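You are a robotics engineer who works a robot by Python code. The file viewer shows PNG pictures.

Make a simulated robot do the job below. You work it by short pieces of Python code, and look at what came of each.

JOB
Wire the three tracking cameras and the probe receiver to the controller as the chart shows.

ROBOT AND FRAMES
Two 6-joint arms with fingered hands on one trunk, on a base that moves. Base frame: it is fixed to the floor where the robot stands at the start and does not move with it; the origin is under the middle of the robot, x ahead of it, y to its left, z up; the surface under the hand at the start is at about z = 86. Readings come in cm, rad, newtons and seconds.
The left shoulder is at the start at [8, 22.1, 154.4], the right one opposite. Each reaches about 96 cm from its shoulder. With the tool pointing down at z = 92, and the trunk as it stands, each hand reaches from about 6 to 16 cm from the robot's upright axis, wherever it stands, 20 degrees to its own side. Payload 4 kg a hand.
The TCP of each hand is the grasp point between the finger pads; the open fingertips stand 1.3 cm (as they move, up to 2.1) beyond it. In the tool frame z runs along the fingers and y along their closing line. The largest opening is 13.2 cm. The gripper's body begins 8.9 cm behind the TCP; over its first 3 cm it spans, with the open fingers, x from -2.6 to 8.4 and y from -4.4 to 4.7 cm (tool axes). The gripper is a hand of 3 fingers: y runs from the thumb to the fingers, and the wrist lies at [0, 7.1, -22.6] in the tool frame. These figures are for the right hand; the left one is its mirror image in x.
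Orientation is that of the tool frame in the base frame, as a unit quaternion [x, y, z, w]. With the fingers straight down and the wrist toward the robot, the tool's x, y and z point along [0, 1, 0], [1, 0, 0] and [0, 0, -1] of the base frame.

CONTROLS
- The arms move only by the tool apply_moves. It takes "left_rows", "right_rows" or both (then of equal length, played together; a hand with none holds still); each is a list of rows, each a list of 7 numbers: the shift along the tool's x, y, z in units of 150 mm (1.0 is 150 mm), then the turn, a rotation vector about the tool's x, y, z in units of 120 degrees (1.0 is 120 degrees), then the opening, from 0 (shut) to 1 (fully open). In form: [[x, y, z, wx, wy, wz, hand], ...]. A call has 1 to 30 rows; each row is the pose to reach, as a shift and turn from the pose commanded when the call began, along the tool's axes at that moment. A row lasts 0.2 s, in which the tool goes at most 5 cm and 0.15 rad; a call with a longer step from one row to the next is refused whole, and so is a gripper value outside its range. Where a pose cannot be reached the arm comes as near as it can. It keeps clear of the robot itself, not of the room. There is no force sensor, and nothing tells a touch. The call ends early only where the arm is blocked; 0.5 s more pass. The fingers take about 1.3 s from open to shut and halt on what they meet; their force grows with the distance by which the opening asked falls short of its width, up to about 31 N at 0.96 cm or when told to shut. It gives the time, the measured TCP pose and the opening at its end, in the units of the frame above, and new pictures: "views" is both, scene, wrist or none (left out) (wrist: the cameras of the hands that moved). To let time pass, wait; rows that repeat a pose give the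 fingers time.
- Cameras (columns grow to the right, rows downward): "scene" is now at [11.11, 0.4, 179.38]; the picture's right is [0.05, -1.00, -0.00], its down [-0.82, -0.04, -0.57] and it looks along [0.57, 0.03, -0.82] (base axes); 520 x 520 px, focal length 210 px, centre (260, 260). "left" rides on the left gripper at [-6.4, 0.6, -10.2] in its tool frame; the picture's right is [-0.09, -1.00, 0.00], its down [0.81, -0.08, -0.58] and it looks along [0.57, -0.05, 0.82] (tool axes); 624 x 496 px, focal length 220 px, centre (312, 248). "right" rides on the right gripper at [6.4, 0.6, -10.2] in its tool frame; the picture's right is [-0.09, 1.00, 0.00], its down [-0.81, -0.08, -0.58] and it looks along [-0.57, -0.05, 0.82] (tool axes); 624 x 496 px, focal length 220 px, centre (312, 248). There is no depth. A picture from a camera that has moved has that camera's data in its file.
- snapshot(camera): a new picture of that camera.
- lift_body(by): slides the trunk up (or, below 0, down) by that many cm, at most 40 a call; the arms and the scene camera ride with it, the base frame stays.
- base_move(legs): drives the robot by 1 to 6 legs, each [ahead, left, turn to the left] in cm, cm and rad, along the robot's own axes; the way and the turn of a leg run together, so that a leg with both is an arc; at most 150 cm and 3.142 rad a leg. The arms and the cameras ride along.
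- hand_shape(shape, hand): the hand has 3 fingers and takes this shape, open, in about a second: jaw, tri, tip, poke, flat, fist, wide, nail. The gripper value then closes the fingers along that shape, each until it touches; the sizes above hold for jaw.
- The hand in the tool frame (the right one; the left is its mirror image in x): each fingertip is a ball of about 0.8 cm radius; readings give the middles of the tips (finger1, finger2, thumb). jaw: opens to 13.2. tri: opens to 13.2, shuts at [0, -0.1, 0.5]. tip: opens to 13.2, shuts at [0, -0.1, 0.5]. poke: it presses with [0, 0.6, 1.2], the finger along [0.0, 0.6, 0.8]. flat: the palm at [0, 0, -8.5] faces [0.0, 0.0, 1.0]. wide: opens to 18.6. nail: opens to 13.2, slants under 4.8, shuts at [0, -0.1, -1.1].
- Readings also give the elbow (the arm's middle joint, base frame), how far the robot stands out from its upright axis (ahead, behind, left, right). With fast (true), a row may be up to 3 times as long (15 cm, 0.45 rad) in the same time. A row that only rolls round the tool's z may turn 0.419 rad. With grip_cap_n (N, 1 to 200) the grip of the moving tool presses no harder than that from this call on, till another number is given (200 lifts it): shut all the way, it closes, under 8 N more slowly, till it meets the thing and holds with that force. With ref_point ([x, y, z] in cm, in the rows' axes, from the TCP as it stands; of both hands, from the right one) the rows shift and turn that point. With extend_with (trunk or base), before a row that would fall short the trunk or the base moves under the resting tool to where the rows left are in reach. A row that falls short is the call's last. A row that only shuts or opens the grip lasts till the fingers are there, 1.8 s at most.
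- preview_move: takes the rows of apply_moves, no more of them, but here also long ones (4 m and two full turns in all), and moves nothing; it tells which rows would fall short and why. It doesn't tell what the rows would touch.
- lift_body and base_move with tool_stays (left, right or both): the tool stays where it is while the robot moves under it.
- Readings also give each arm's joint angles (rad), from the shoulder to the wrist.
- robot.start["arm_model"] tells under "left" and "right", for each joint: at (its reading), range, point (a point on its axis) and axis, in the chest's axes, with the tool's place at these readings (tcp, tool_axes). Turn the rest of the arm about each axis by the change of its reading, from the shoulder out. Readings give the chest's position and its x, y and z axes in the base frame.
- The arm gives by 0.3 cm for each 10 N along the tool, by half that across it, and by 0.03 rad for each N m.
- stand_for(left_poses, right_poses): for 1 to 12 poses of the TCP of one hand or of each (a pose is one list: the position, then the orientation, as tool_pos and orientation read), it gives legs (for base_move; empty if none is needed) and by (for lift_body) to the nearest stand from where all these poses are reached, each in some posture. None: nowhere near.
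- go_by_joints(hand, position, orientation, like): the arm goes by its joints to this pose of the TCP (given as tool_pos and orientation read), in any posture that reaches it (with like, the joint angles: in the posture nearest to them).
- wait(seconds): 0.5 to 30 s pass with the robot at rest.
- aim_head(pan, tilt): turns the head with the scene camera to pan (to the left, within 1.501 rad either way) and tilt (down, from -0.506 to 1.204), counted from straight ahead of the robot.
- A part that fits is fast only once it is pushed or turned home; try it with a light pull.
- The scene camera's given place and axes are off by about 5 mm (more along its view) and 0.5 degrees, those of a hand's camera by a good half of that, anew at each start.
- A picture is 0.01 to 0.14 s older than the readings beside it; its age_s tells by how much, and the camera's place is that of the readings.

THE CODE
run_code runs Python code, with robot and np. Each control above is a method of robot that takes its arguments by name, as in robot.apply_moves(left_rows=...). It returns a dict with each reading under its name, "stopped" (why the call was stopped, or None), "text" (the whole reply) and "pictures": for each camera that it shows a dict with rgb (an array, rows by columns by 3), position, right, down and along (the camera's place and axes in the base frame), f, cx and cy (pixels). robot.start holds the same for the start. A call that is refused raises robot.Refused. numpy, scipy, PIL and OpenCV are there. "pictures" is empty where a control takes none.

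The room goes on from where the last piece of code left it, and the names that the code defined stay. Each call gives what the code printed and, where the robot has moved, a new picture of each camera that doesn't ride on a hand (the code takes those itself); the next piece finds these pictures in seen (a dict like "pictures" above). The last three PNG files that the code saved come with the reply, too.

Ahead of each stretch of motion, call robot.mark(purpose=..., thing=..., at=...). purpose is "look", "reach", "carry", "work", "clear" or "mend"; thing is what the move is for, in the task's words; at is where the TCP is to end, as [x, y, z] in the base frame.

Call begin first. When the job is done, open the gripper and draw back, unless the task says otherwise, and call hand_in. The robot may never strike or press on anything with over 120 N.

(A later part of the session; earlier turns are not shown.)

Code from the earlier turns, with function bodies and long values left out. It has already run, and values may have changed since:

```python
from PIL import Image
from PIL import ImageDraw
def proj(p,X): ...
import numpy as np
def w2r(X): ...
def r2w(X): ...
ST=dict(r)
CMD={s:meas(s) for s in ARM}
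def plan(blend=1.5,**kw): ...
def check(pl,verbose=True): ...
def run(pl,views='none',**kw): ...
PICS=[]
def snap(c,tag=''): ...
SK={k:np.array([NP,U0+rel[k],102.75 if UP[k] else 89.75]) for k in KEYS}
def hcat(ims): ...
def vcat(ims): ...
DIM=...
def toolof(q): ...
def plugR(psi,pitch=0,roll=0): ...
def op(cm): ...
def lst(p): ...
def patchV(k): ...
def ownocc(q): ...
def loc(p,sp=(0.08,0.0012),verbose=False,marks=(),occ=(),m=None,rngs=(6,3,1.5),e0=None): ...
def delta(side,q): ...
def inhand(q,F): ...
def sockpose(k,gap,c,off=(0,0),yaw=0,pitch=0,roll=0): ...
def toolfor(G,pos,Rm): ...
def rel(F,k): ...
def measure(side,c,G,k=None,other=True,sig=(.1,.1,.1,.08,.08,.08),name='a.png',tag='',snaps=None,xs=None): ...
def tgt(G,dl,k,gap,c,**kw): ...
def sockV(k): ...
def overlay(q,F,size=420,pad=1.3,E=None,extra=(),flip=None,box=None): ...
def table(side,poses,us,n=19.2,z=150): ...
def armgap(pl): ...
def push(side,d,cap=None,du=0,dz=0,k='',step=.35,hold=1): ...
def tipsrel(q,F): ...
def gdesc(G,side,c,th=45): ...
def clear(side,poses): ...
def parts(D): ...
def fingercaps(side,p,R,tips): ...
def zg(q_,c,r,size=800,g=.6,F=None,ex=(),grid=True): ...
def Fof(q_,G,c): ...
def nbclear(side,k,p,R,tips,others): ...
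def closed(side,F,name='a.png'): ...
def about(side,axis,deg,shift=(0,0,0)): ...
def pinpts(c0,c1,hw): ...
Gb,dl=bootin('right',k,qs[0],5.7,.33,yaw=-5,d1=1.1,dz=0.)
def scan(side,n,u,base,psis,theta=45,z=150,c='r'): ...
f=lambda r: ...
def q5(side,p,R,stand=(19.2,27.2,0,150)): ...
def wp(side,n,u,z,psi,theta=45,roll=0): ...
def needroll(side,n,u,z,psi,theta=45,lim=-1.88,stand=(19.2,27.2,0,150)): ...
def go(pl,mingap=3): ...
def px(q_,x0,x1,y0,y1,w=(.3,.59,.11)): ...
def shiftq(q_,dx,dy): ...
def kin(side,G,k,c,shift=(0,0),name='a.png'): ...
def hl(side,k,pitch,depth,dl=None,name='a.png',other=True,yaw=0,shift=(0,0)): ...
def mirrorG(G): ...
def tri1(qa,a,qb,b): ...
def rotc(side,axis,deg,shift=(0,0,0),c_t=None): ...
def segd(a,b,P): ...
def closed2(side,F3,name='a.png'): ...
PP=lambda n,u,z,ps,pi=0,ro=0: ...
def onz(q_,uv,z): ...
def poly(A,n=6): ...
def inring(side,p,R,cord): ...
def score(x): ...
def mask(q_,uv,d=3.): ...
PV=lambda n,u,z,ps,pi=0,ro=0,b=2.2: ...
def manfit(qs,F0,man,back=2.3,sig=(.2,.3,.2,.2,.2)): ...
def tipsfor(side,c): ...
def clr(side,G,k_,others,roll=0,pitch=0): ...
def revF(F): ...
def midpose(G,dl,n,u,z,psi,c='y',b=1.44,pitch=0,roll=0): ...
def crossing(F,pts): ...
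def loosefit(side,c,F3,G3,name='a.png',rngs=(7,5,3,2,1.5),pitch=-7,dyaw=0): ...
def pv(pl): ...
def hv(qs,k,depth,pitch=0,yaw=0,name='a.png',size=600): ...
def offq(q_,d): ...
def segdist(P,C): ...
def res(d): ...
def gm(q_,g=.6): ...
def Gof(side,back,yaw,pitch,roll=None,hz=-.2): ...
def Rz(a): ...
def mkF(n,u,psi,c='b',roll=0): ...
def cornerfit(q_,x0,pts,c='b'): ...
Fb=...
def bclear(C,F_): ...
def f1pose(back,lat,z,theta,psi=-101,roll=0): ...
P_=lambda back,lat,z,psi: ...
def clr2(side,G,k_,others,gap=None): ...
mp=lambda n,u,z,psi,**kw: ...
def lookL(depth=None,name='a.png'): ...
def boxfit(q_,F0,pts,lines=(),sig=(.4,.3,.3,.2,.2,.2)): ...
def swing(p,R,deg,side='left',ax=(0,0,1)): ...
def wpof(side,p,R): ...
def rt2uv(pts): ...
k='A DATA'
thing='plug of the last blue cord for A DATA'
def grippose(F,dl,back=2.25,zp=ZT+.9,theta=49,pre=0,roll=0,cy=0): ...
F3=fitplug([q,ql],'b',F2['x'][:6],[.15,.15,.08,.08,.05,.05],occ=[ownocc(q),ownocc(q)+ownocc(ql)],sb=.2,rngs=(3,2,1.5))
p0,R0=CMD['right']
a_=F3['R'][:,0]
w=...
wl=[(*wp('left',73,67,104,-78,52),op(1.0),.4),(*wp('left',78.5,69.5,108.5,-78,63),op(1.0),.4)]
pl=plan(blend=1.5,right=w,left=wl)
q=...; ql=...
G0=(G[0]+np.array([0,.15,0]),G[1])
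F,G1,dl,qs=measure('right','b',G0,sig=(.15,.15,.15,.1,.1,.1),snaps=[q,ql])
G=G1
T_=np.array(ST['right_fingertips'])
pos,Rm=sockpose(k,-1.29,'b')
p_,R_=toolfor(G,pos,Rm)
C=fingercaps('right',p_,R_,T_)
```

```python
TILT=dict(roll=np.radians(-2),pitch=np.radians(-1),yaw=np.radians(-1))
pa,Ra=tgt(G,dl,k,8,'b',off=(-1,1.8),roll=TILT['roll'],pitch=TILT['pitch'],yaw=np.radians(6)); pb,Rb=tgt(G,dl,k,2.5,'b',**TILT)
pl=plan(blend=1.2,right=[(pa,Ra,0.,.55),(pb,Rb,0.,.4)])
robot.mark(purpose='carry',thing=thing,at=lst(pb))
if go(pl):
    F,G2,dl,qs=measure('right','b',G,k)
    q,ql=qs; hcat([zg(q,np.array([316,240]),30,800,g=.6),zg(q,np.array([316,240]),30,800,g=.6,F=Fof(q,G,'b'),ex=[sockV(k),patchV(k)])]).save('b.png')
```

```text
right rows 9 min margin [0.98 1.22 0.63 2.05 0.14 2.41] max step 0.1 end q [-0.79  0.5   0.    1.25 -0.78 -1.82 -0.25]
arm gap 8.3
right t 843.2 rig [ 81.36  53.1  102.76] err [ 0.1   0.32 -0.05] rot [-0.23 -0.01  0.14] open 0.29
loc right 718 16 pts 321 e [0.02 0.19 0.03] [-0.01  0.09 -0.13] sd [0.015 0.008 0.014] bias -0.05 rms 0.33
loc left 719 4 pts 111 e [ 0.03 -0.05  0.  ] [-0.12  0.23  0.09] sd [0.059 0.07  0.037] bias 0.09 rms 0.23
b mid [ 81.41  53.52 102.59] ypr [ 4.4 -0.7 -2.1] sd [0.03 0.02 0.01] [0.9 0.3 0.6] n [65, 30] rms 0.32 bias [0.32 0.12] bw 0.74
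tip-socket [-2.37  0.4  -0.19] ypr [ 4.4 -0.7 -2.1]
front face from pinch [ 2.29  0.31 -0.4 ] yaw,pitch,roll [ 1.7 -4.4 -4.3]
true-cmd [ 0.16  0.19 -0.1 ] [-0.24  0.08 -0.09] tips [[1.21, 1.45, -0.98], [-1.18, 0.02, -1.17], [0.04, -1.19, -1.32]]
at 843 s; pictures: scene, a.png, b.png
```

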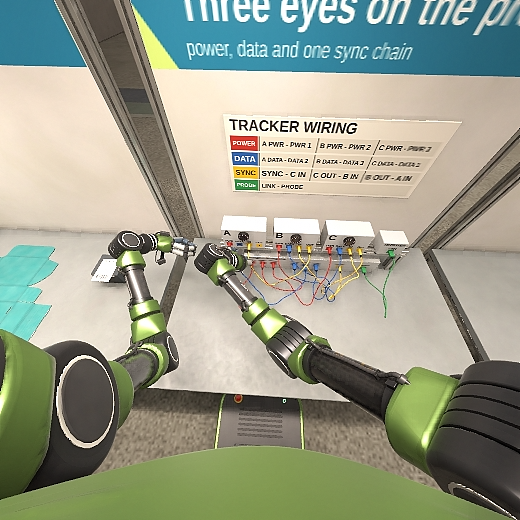

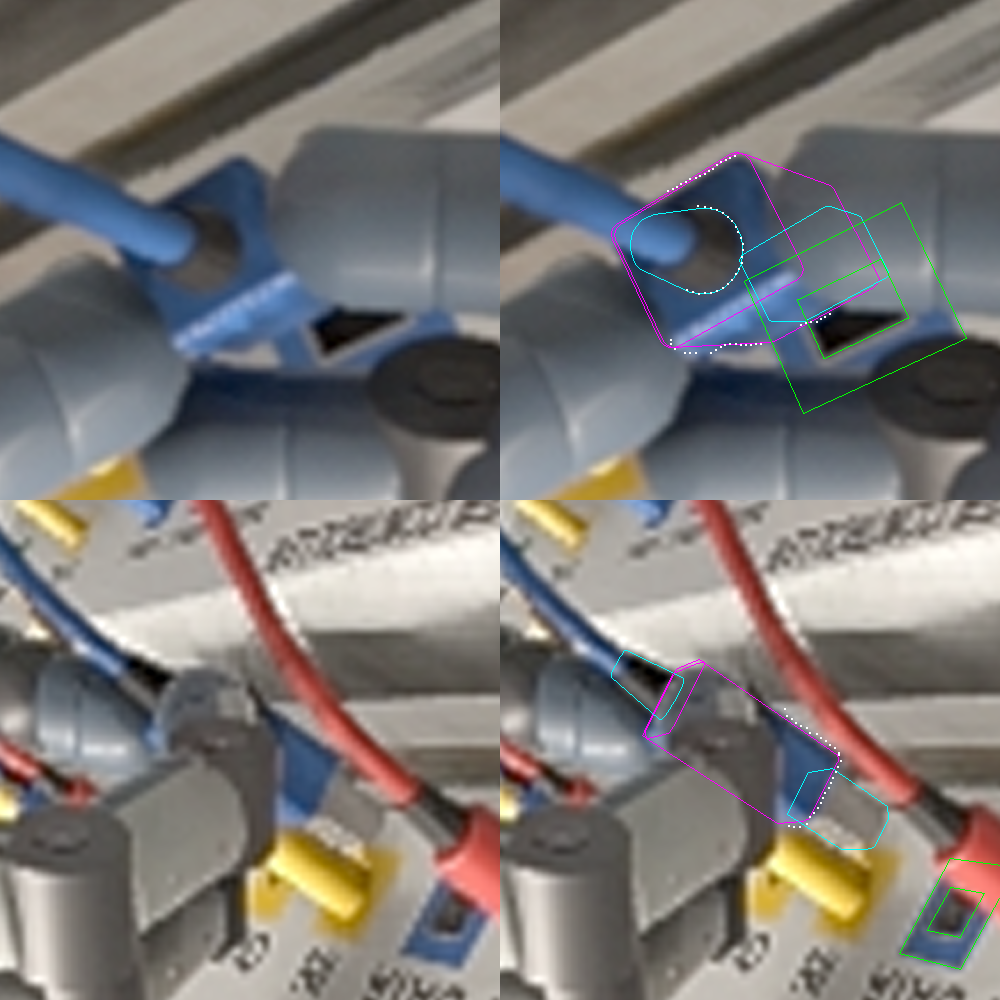

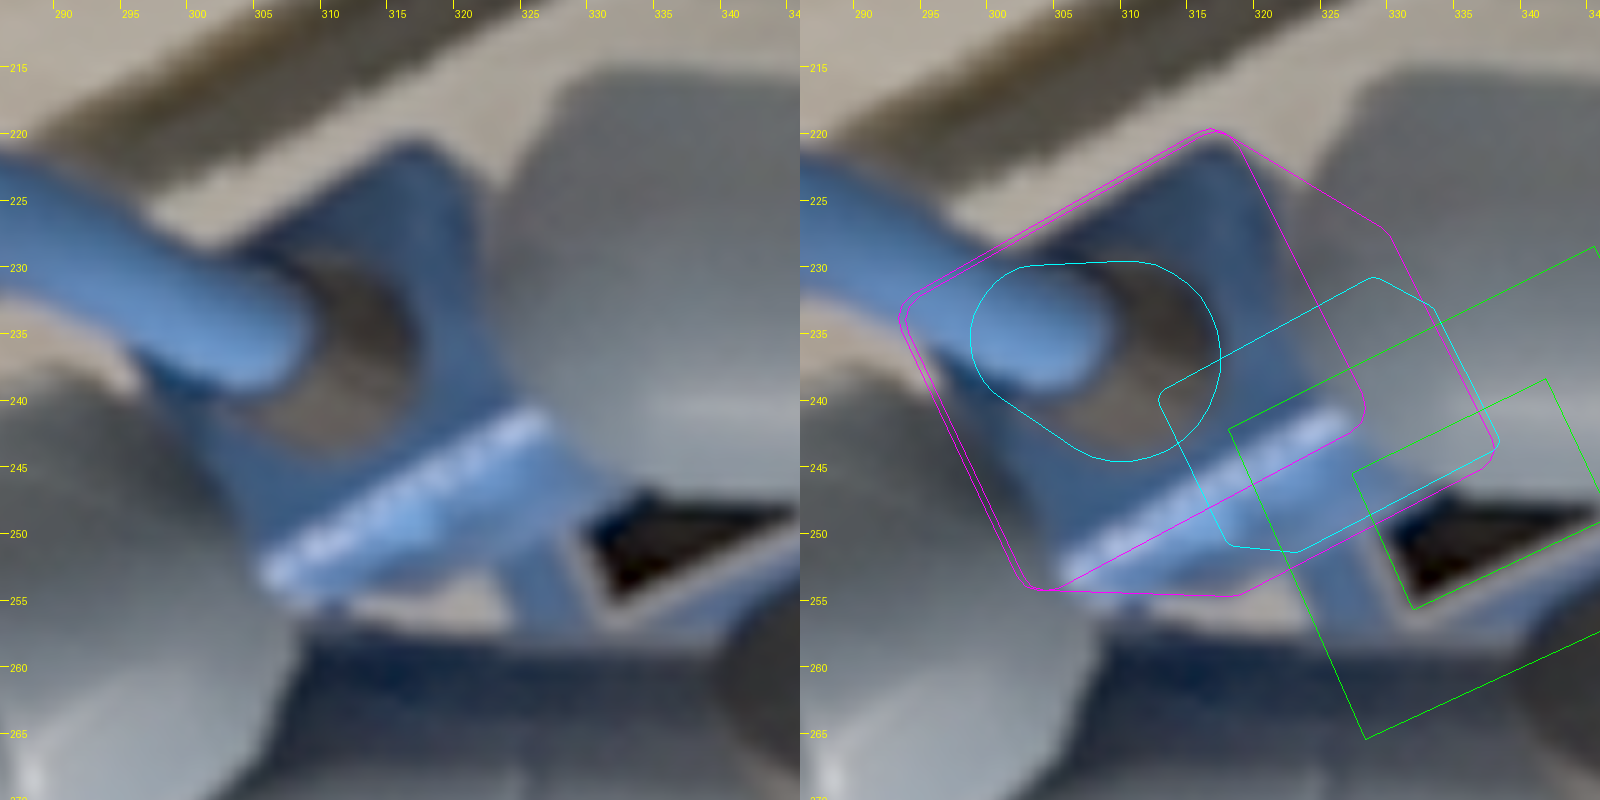

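```python
qprev=[p for p in (PICS[716],PICS[717],PICS[715]) if p['cam']=='right']; print([ (p['i'],p['cam']) for p in PICS[713:720]])
qp=loc(qprev[0],sp=(.15,.002))
def Gyaw(G,deg):  # turn the plug about the centre of its rear face
    rear=G[0]-G[1][:,0]*2.72; R2=G[1]@Rz(np.radians(deg)); return (rear+R2[:,0]*2.72,R2)
def edges(q_,Gs,c,r,size,g):
    im=zg(q_,np.array(c),r,size,g=g); d=ImageDraw.Draw(im); s=size/2/r
    for G_,col in Gs:
        Fk=Fof(q_,G_,'b'); P_=proj(q_,np.array([[-2.72,-.715,.61],[0,-.715,.61],[0,.715,.61]])@Fk['R'].T+Fk['pos']); d.line([tuple(v) for v in (P_-c)*s+size/2],fill=col)
    return im
Gs=[(G,(255,0,255)),(Gyaw(G,3),(255,255,0)),(Gyaw(G,-3),(0,255,0))]
vcat([hcat([zg(q_,np.array([317,251]),15,800,g=.9),edges(q_,Gs,[317,251],15,800,.9)]) for q_ in (qp,q)]).save('a.png')
```

```text
[(713, 'left'), (714, 'right'), (715, 'left'), (716, 'right'), (717, 'left'), (718, 'right'), (719, 'left')]
at 843 s; pictures: a.png
```

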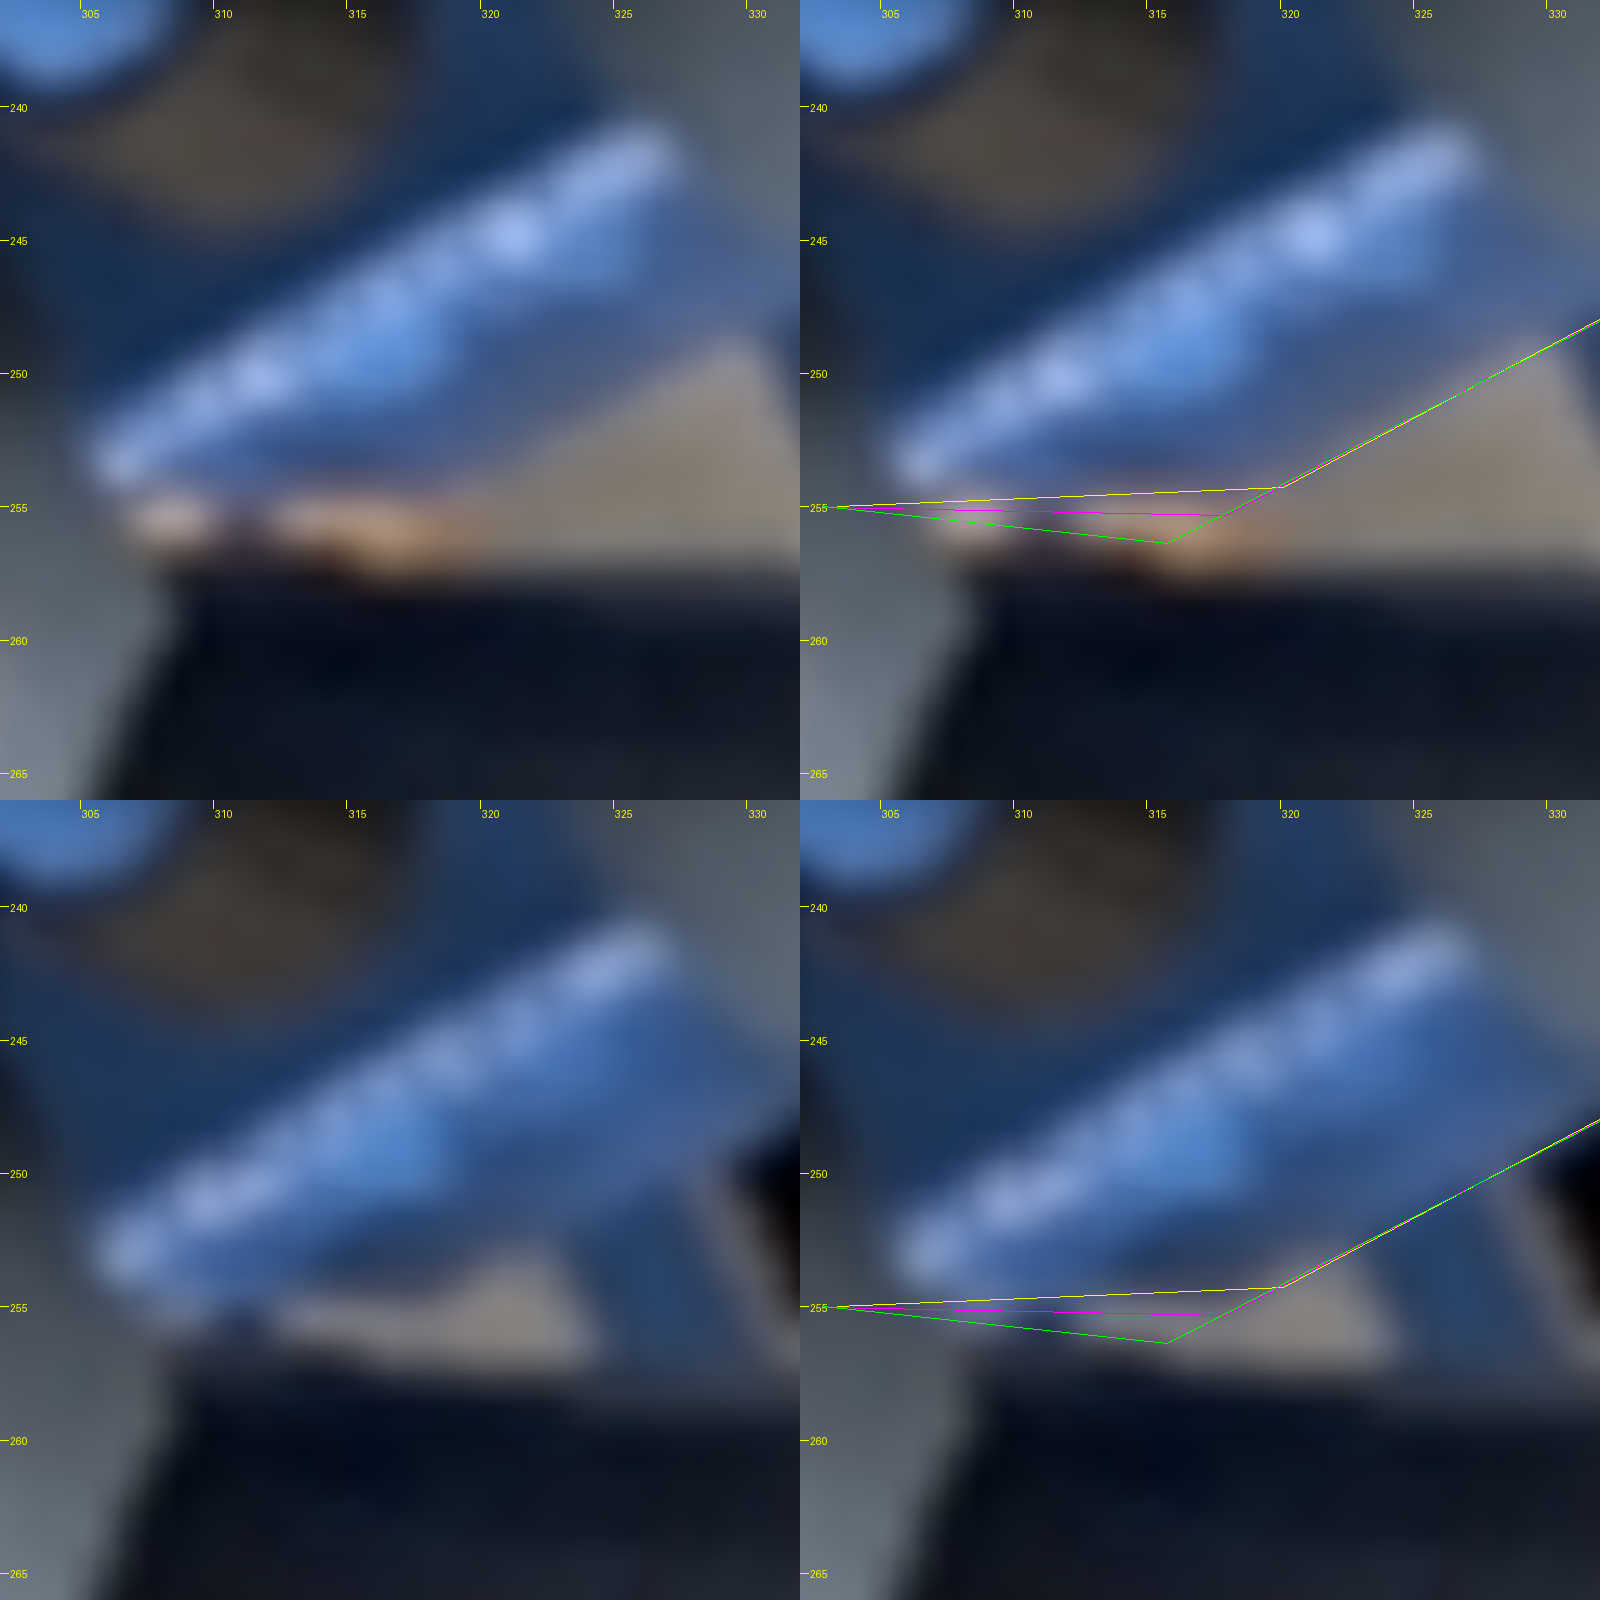

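```python
G=Gyaw(G,1.7); print(*gdesc(G,'right','b')); print(*rel(Fof(q,G,'b'),k))
pb,Rb=tgt(G,dl,k,.55,'b',**TILT)
pl=plan(blend=.8,right=[(pb,Rb,0.,.2)])
robot.mark(purpose='carry',thing=thing,at=lst(pb))
go(pl)
def lookR(depth=None,name='a.png'):
    q=loc(snap('right'),sp=(.15,.002)); ql=loc(snap('left'),sp=(.15,.002),occ=ownocc(q)); d_=delta('right',q)
    Fk=Fof(q,G,'b'); print(*rel(Fk,k),'true-cmd',w2r(d_[0]).round(2),'lag',w2r(d_[0]-dl[0]).round(2),ST['right_fingertips'])
    if depth is not None:
        pos,Rm=sockpose(k,-depth,'b'); Fk=dict(pos=pos,R=Rm,D=DIM['b'],c='b'); print('tips rel',tipsrel(q,Fk).round(2).tolist())
    c2=proj(ql,np.array([r2w(SK[k]+[-1.6,0,0])]))[0]; ex=[sockV(k),patchV(k)]
    vcat([hcat([zg(q,np.array([318,242]),28,700,g=.6),zg(q,np.array([318,242]),28,700,g=.6,F=Fk,ex=ex)]),hcat([zg(ql,c2,28,700,g=.8),zg(ql,c2,28,700,g=.8,F=Fk,ex=ex)]),zg(q,np.array([300,260]),110,700,g=.8)]).save(name); return q,ql,d_
q,ql,dl=lookR()
```

```text
front face from pinch [ 2.1   0.17 -0.37] yaw,pitch,roll [-2.  -4.8 -4.3]
tip-socket [-2.55  0.17 -0.18] ypr [ 0.7 -1.2 -1.9]
right rows 4 min margin [1.08 1.61 1.13 2.08 0.19 2.75] max step 0.03 end q [-0.77  0.56  0.    1.17 -0.78 -1.8  -0.23]
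arm gap 7.0
right t 844.4 rig [ 83.31  52.75 103.01] err [0.07 0.07 0.02] rot [-0.18 -0.35 -0.11] open 0.29
tip-socket [-0.65 -0.09  0.04] ypr [-1.1 -0.8 -2. ] true-cmd [ 0.06  0.11 -0.07] lag [-0.1  -0.08  0.03] [[1.21, 1.45, -0.98], [-1.18, 0.02, -1.17], [0.04, -1.19, -1.32]]
at 844 s; pictures: scene
```

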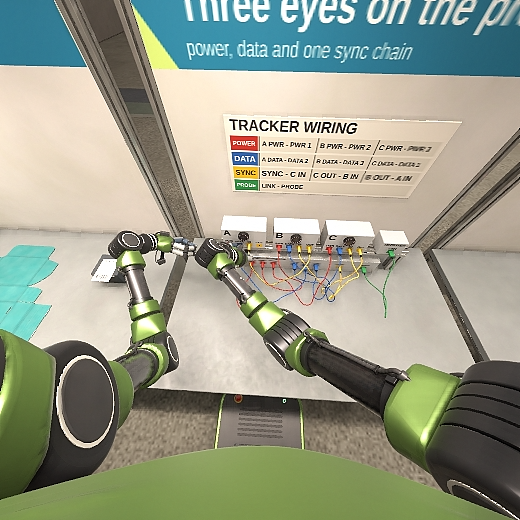

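```python
def showR(q,ql,Fk):
    c2=proj(ql,np.array([r2w(SK[k]+[-1.6,0,0])]))[0]; ex=[sockV(k),patchV(k)]
    vcat([hcat([zg(q,np.array([318,242]),28,700,g=.6),zg(q,np.array([318,242]),28,700,g=.6,F=Fk,ex=ex)]),hcat([zg(ql,c2,28,700,g=.8),zg(ql,c2,28,700,g=.8,F=Fk,ex=ex)])]).save('a.png')
    zg(q,np.array([300,260]),110,700,g=.8).save('b.png')
def lookR(depth=None):
    q=loc(snap('right'),sp=(.15,.002)); ql=loc(snap('left'),sp=(.15,.002),occ=ownocc(q)); d_=delta('right',q)
    Fk=Fof(q,G,'b'); print(*rel(Fk,k),'true-cmd',w2r(d_[0]).round(2),'lag',w2r(d_[0]-dl[0]).round(2),ST['right_fingertips'])
    if depth is not None:
        pos,Rm=sockpose(k,-depth,'b'); Fk=dict(pos=pos,R=Rm,D=DIM['b'],c='b'); print('tips rel',tipsrel(q,Fk).round(2).tolist())
    showR(q,ql,Fk); return q,ql,d_
showR(q,ql,Fof(q,G,'b'))
```

```text
at 844 s; pictures: a.png, b.png
```

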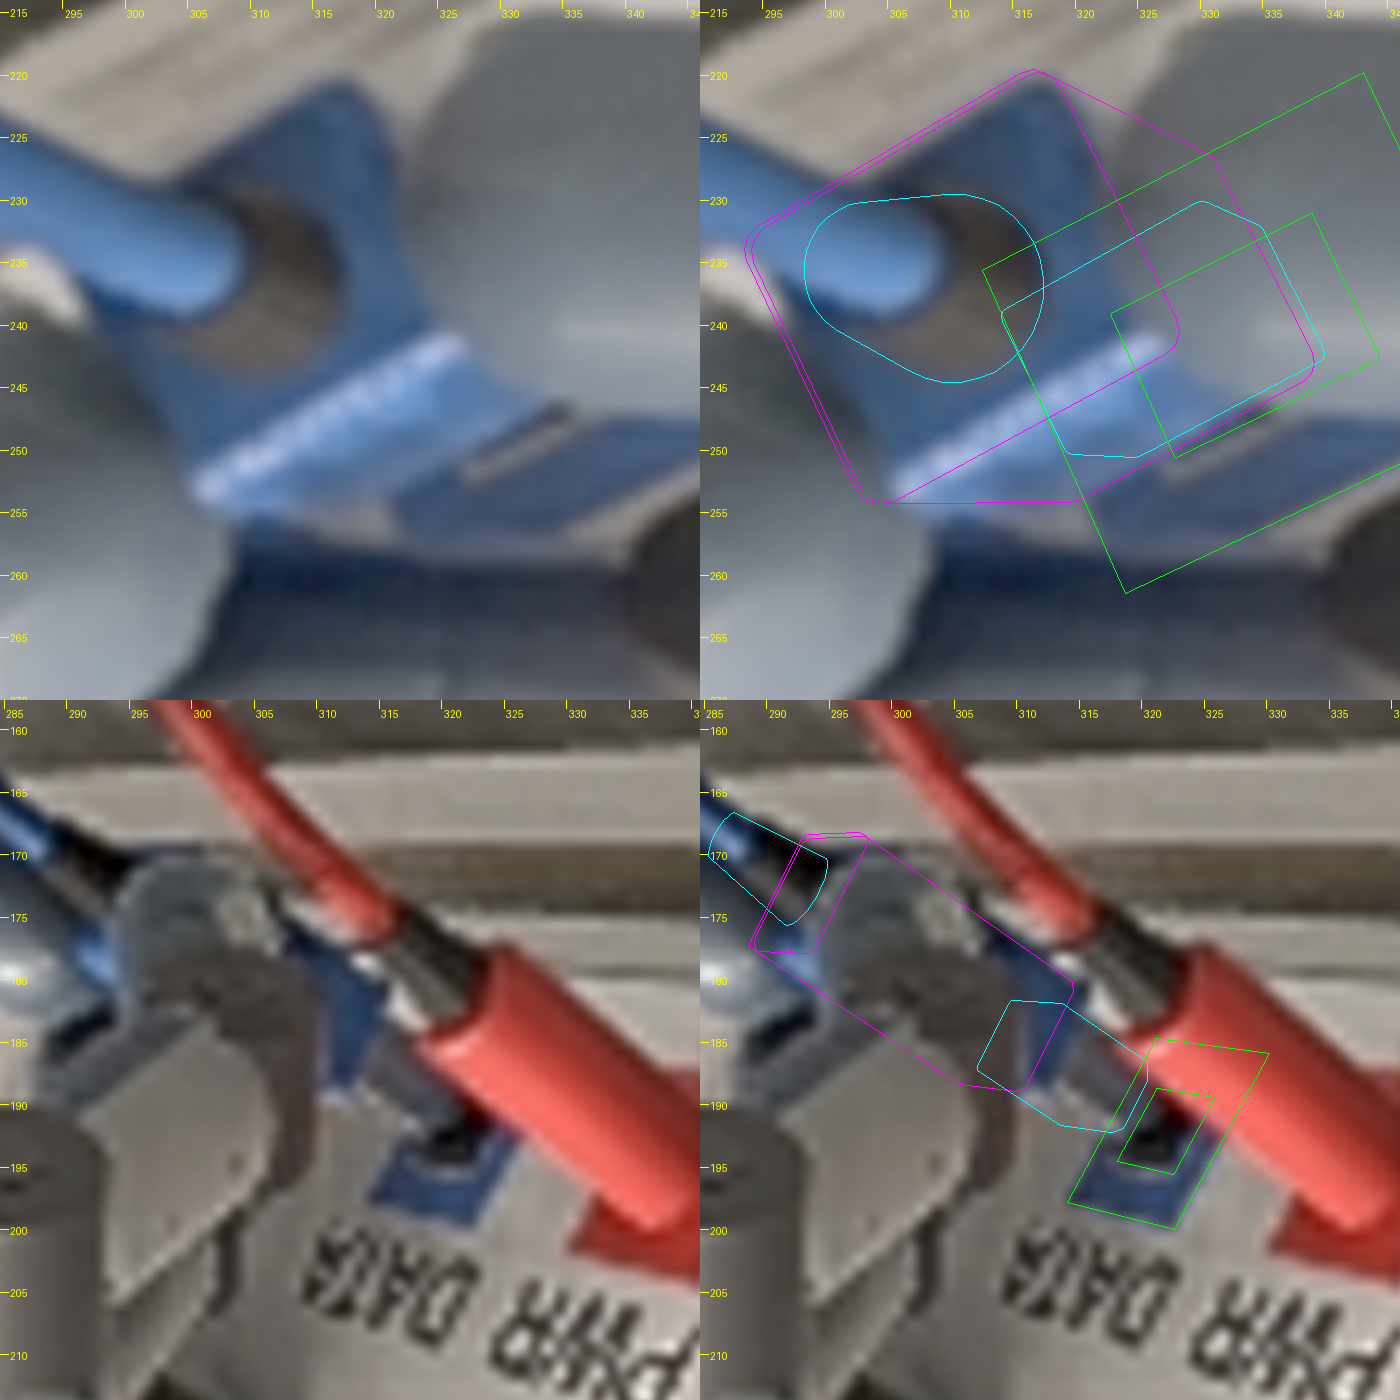

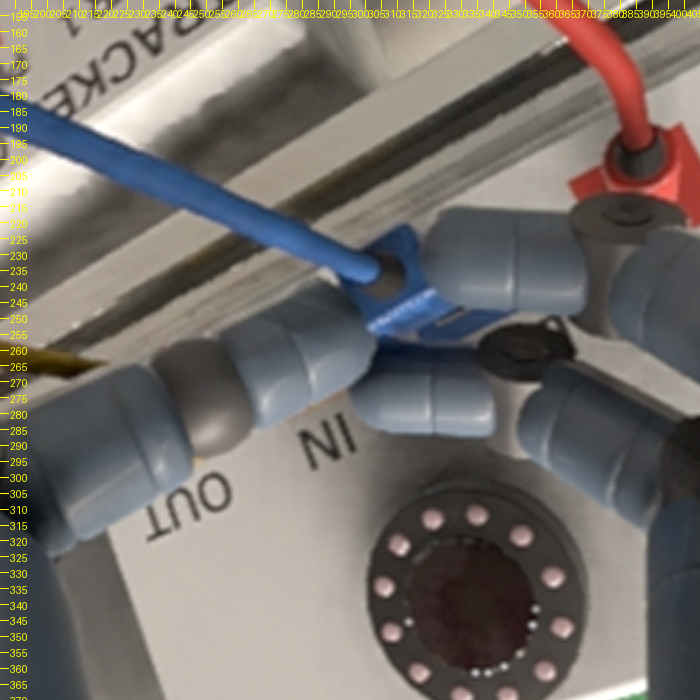

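```python
tp,tR=toolof(q); Fk=Fof(q,G,'b'); ray=Fk['pos']-Fk['R'][:,0]*2-q['position']; ray/=np.linalg.norm(ray); print(w2r(ray).round(2))
G=(G[0]+tR.T@ray*.14,G[1]); print(*rel(Fof(q,G,'b'),k))
pb,Rb=tgt(G,dl,k,.17,'b',**TILT); print(w2r(pb-CMD['right'][0]).round(2))
robot.mark(purpose='carry',thing=thing,at=lst(pb))
run({'right':[(pb,Rb,0.),(pb,Rb,0.)]},grip_cap_n=12)
q,ql,dl=lookR()
```

```text
[ 0.94 -0.26 -0.21]
tip-socket [-0.51 -0.12  0.01] ypr [-1.1 -0.8 -2. ]
[ 0.34  0.12 -0.  ]
right t 845.2 rig [ 83.61  52.95 102.95] err [ 0.03  0.15 -0.04] rot [-0.31 -0.39 -0.22] open 0.26
tip-socket [-0.17 -0.01  0.04] ypr [-1.1 -0.8 -2.1] true-cmd [ 0.06  0.11 -0.04] lag [-0.   -0.01  0.03] [[1.21, 1.45, -0.98], [-1.29, 0.0, -1.29], [0.04, -1.03, -1.25]]
at 845 s; pictures: scene, a.png, b.png
```

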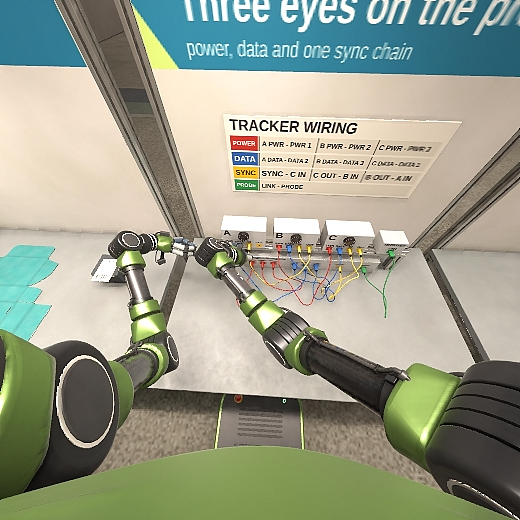

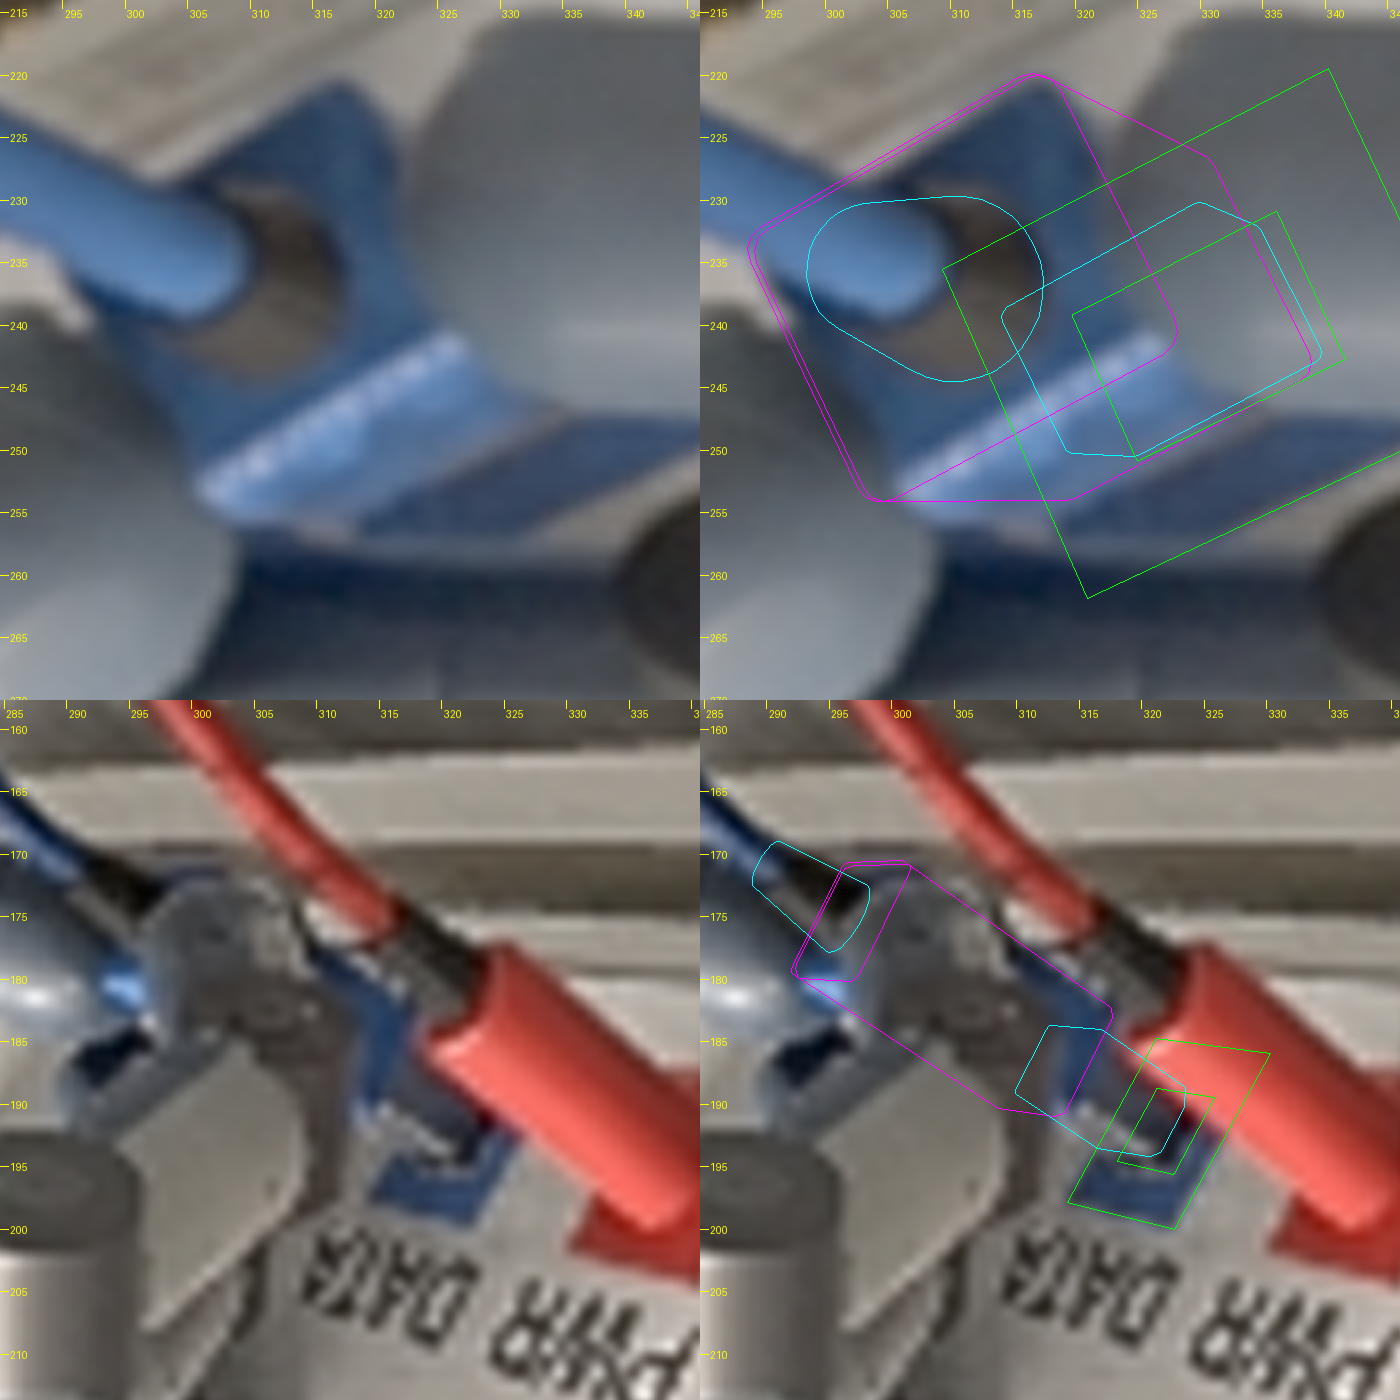

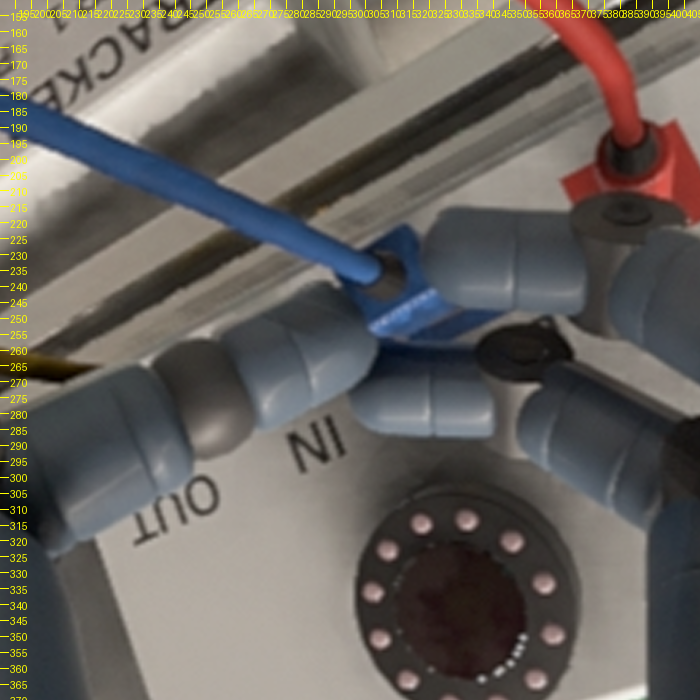

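```python
push('right',.7,du=-.01,dz=-.03,k=k,step=.24)
q,ql,d2=lookR()
```

```text
right t 846.3 rig [ 83.86  53.07 103.03] err [-0.42  0.28  0.07] rot [-0.35 -0.4  -0.13] open 0.35
tip-socket [0.13 0.18 0.11] ypr [-1.  -0.8 -2.1] true-cmd [-0.34  0.3   0.07] lag [-0.4   0.2   0.11] [[1.2, 1.4, -1.06], [-1.21, -0.08, -1.34], [0.01, -1.0, -1.41]]
at 846 s; pictures: scene, a.png, b.png
```

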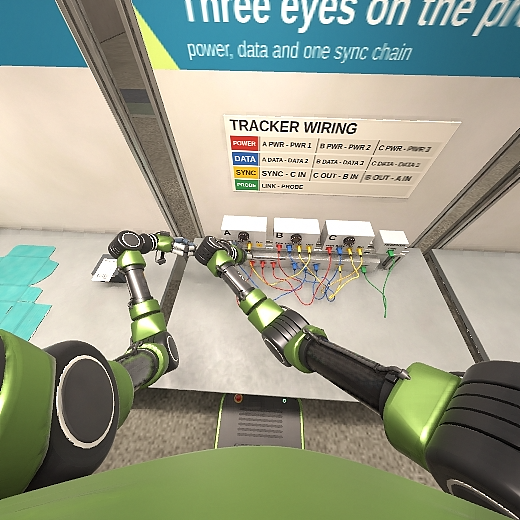

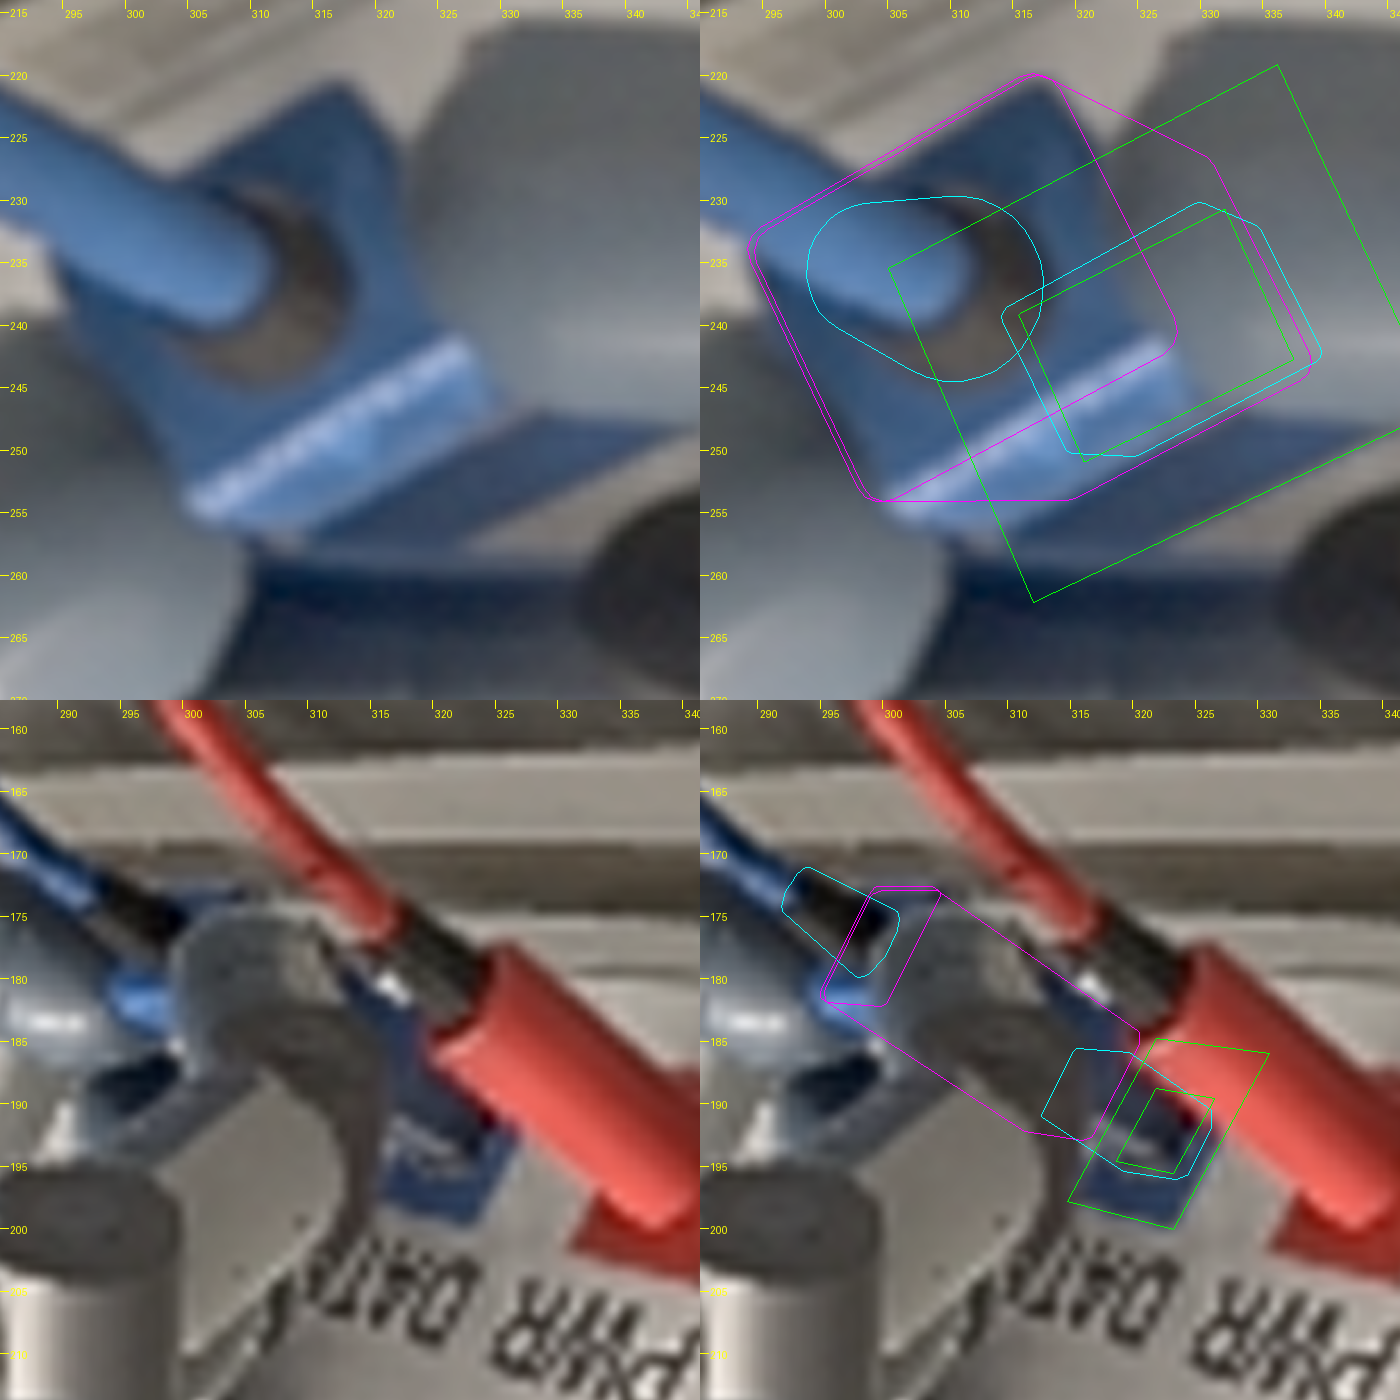

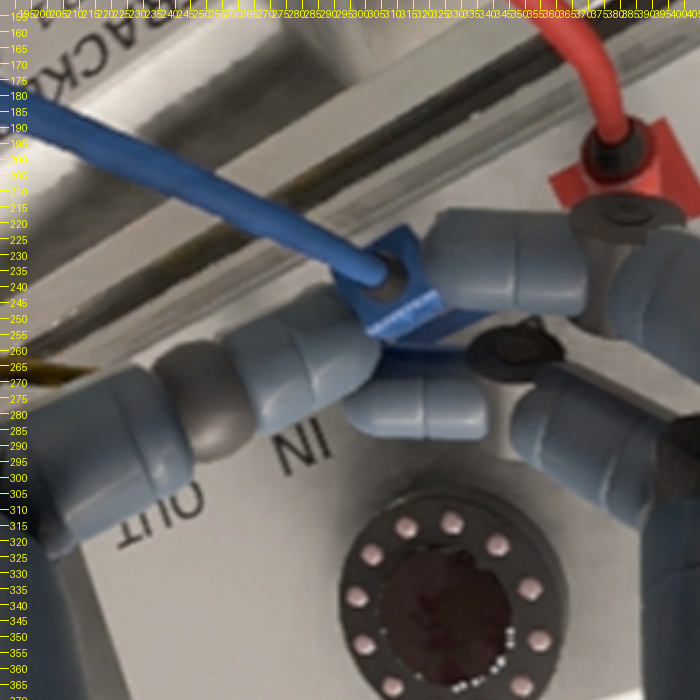

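```python
hcat([zg(q,np.array([313,240]),23,900,g=.7),zg(ql,np.array([318,190]),13,900,g=.6)]).save('a.png')
hcat([zg(q,np.array([230,290]),70,800,g=.7),zg(ql,np.array([290,195]),45,800,g=.7)]).save('b.png')
tp,tR=toolof(q); print(nbclear('right',k,tp,tR,np.array(ST['right_fingertips']),['A PWR','A IN']))
```

```text
({'A PWR': [0.32, 0.7], 'A IN': [0.99, 0.46]}, 'panel', 1.51, 'lens', 1.4)
at 846 s; pictures: a.png, b.png
```

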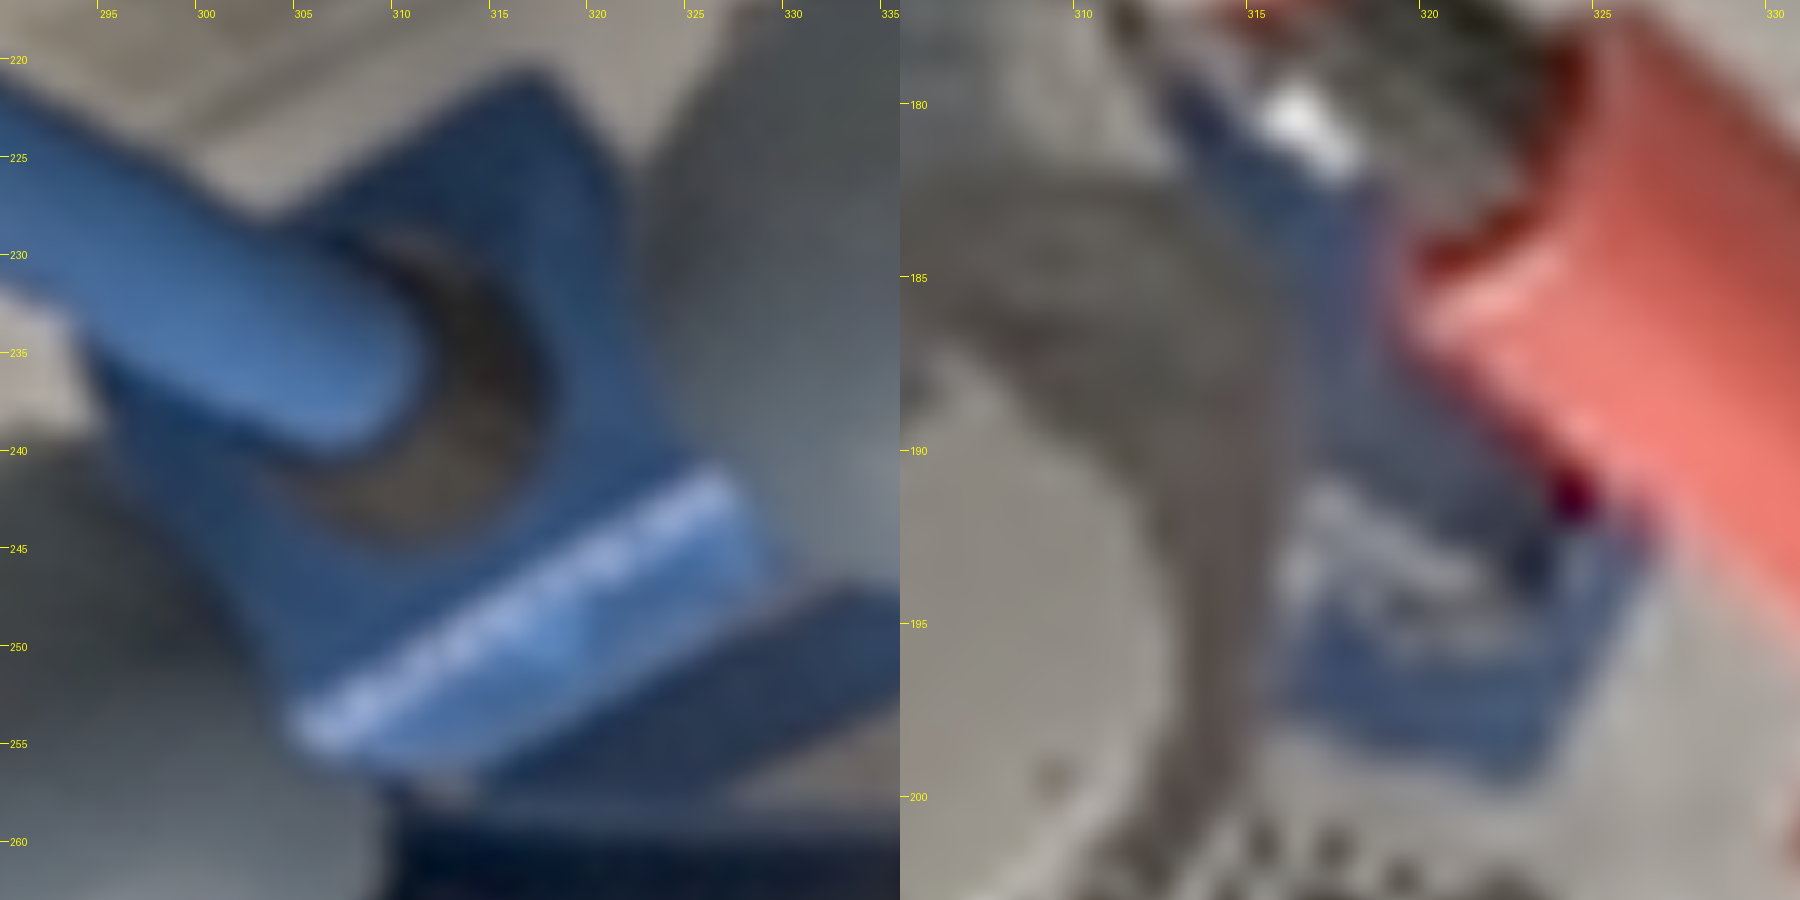

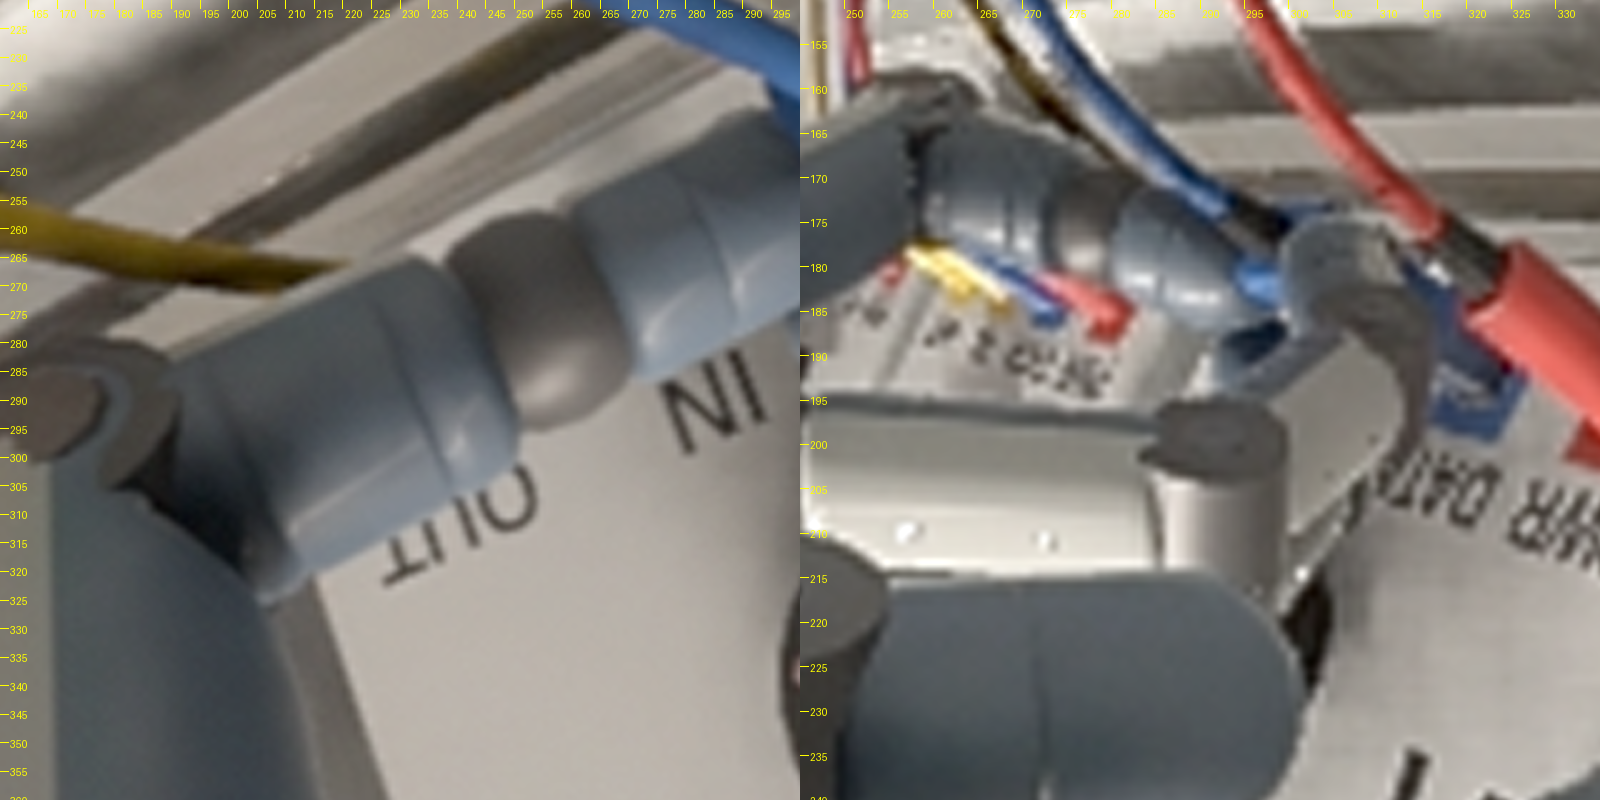

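```python
F0=Fof(q,Gyaw(G,-7),'b')
pts=[(('r',1,-1),np.array([317.5,220.0])),(('r',-1,1),np.array([304.6,255.2])),(('r',1,1),np.array([327.8,241.4])),(('f',-1,1),np.array([313.0,257.0]))]
lines=[((('f',-1,1),('f',1,1)),(318,254.6)),((('f',-1,1),('f',1,1)),(327,249.6)),((('r',-1,-1),('r',-1,1)),(294.2,235.5)),((('r',-1,-1),('r',1,-1)),(305,227.3)),((('r',1,-1),('r',1,1)),(321.2,226))]
Fb=boxfit(q,F0,pts,lines); print(*rel(Fb,k)); Gb=inhand(q,Fb); print(*gdesc(Gb,'right','b'),tipsrel(q,Fb).round(2).tolist())
showR(q,ql,Fb)
```

```text
Traceback (most recent call last):
  File "code641", line 4, in <module>
    Fb=boxfit(q,F0,pts,lines); print(*rel(Fb,k)); Gb=inhand(q,Fb); print(*gdesc(Gb,'right','b'),tipsrel(q,Fb).round(2).tolist())
  File "code594", line 11, in boxfit
    so=least_squares(res,np.zeros(6)); pos,Rm=un(x0+so.x*sg); print(so.fun.round(1)); return dict(pos=pos,R=Rm,D=D,c='b',x=xof(pos,Rm,D),E=[np.zeros((0,2))])
  File "code594", line 10, in res
    return np.concatenate(r+[y])
           ~~~~~~~~~~~~~~^^^^^^^
ValueError: all the input arrays must have same number of dimensions, but the array at index 0 has 1 dimension(s) and the array at index 4 has 0 dimension(s)
at 846 s; pictures: none, as the robot has not moved
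```

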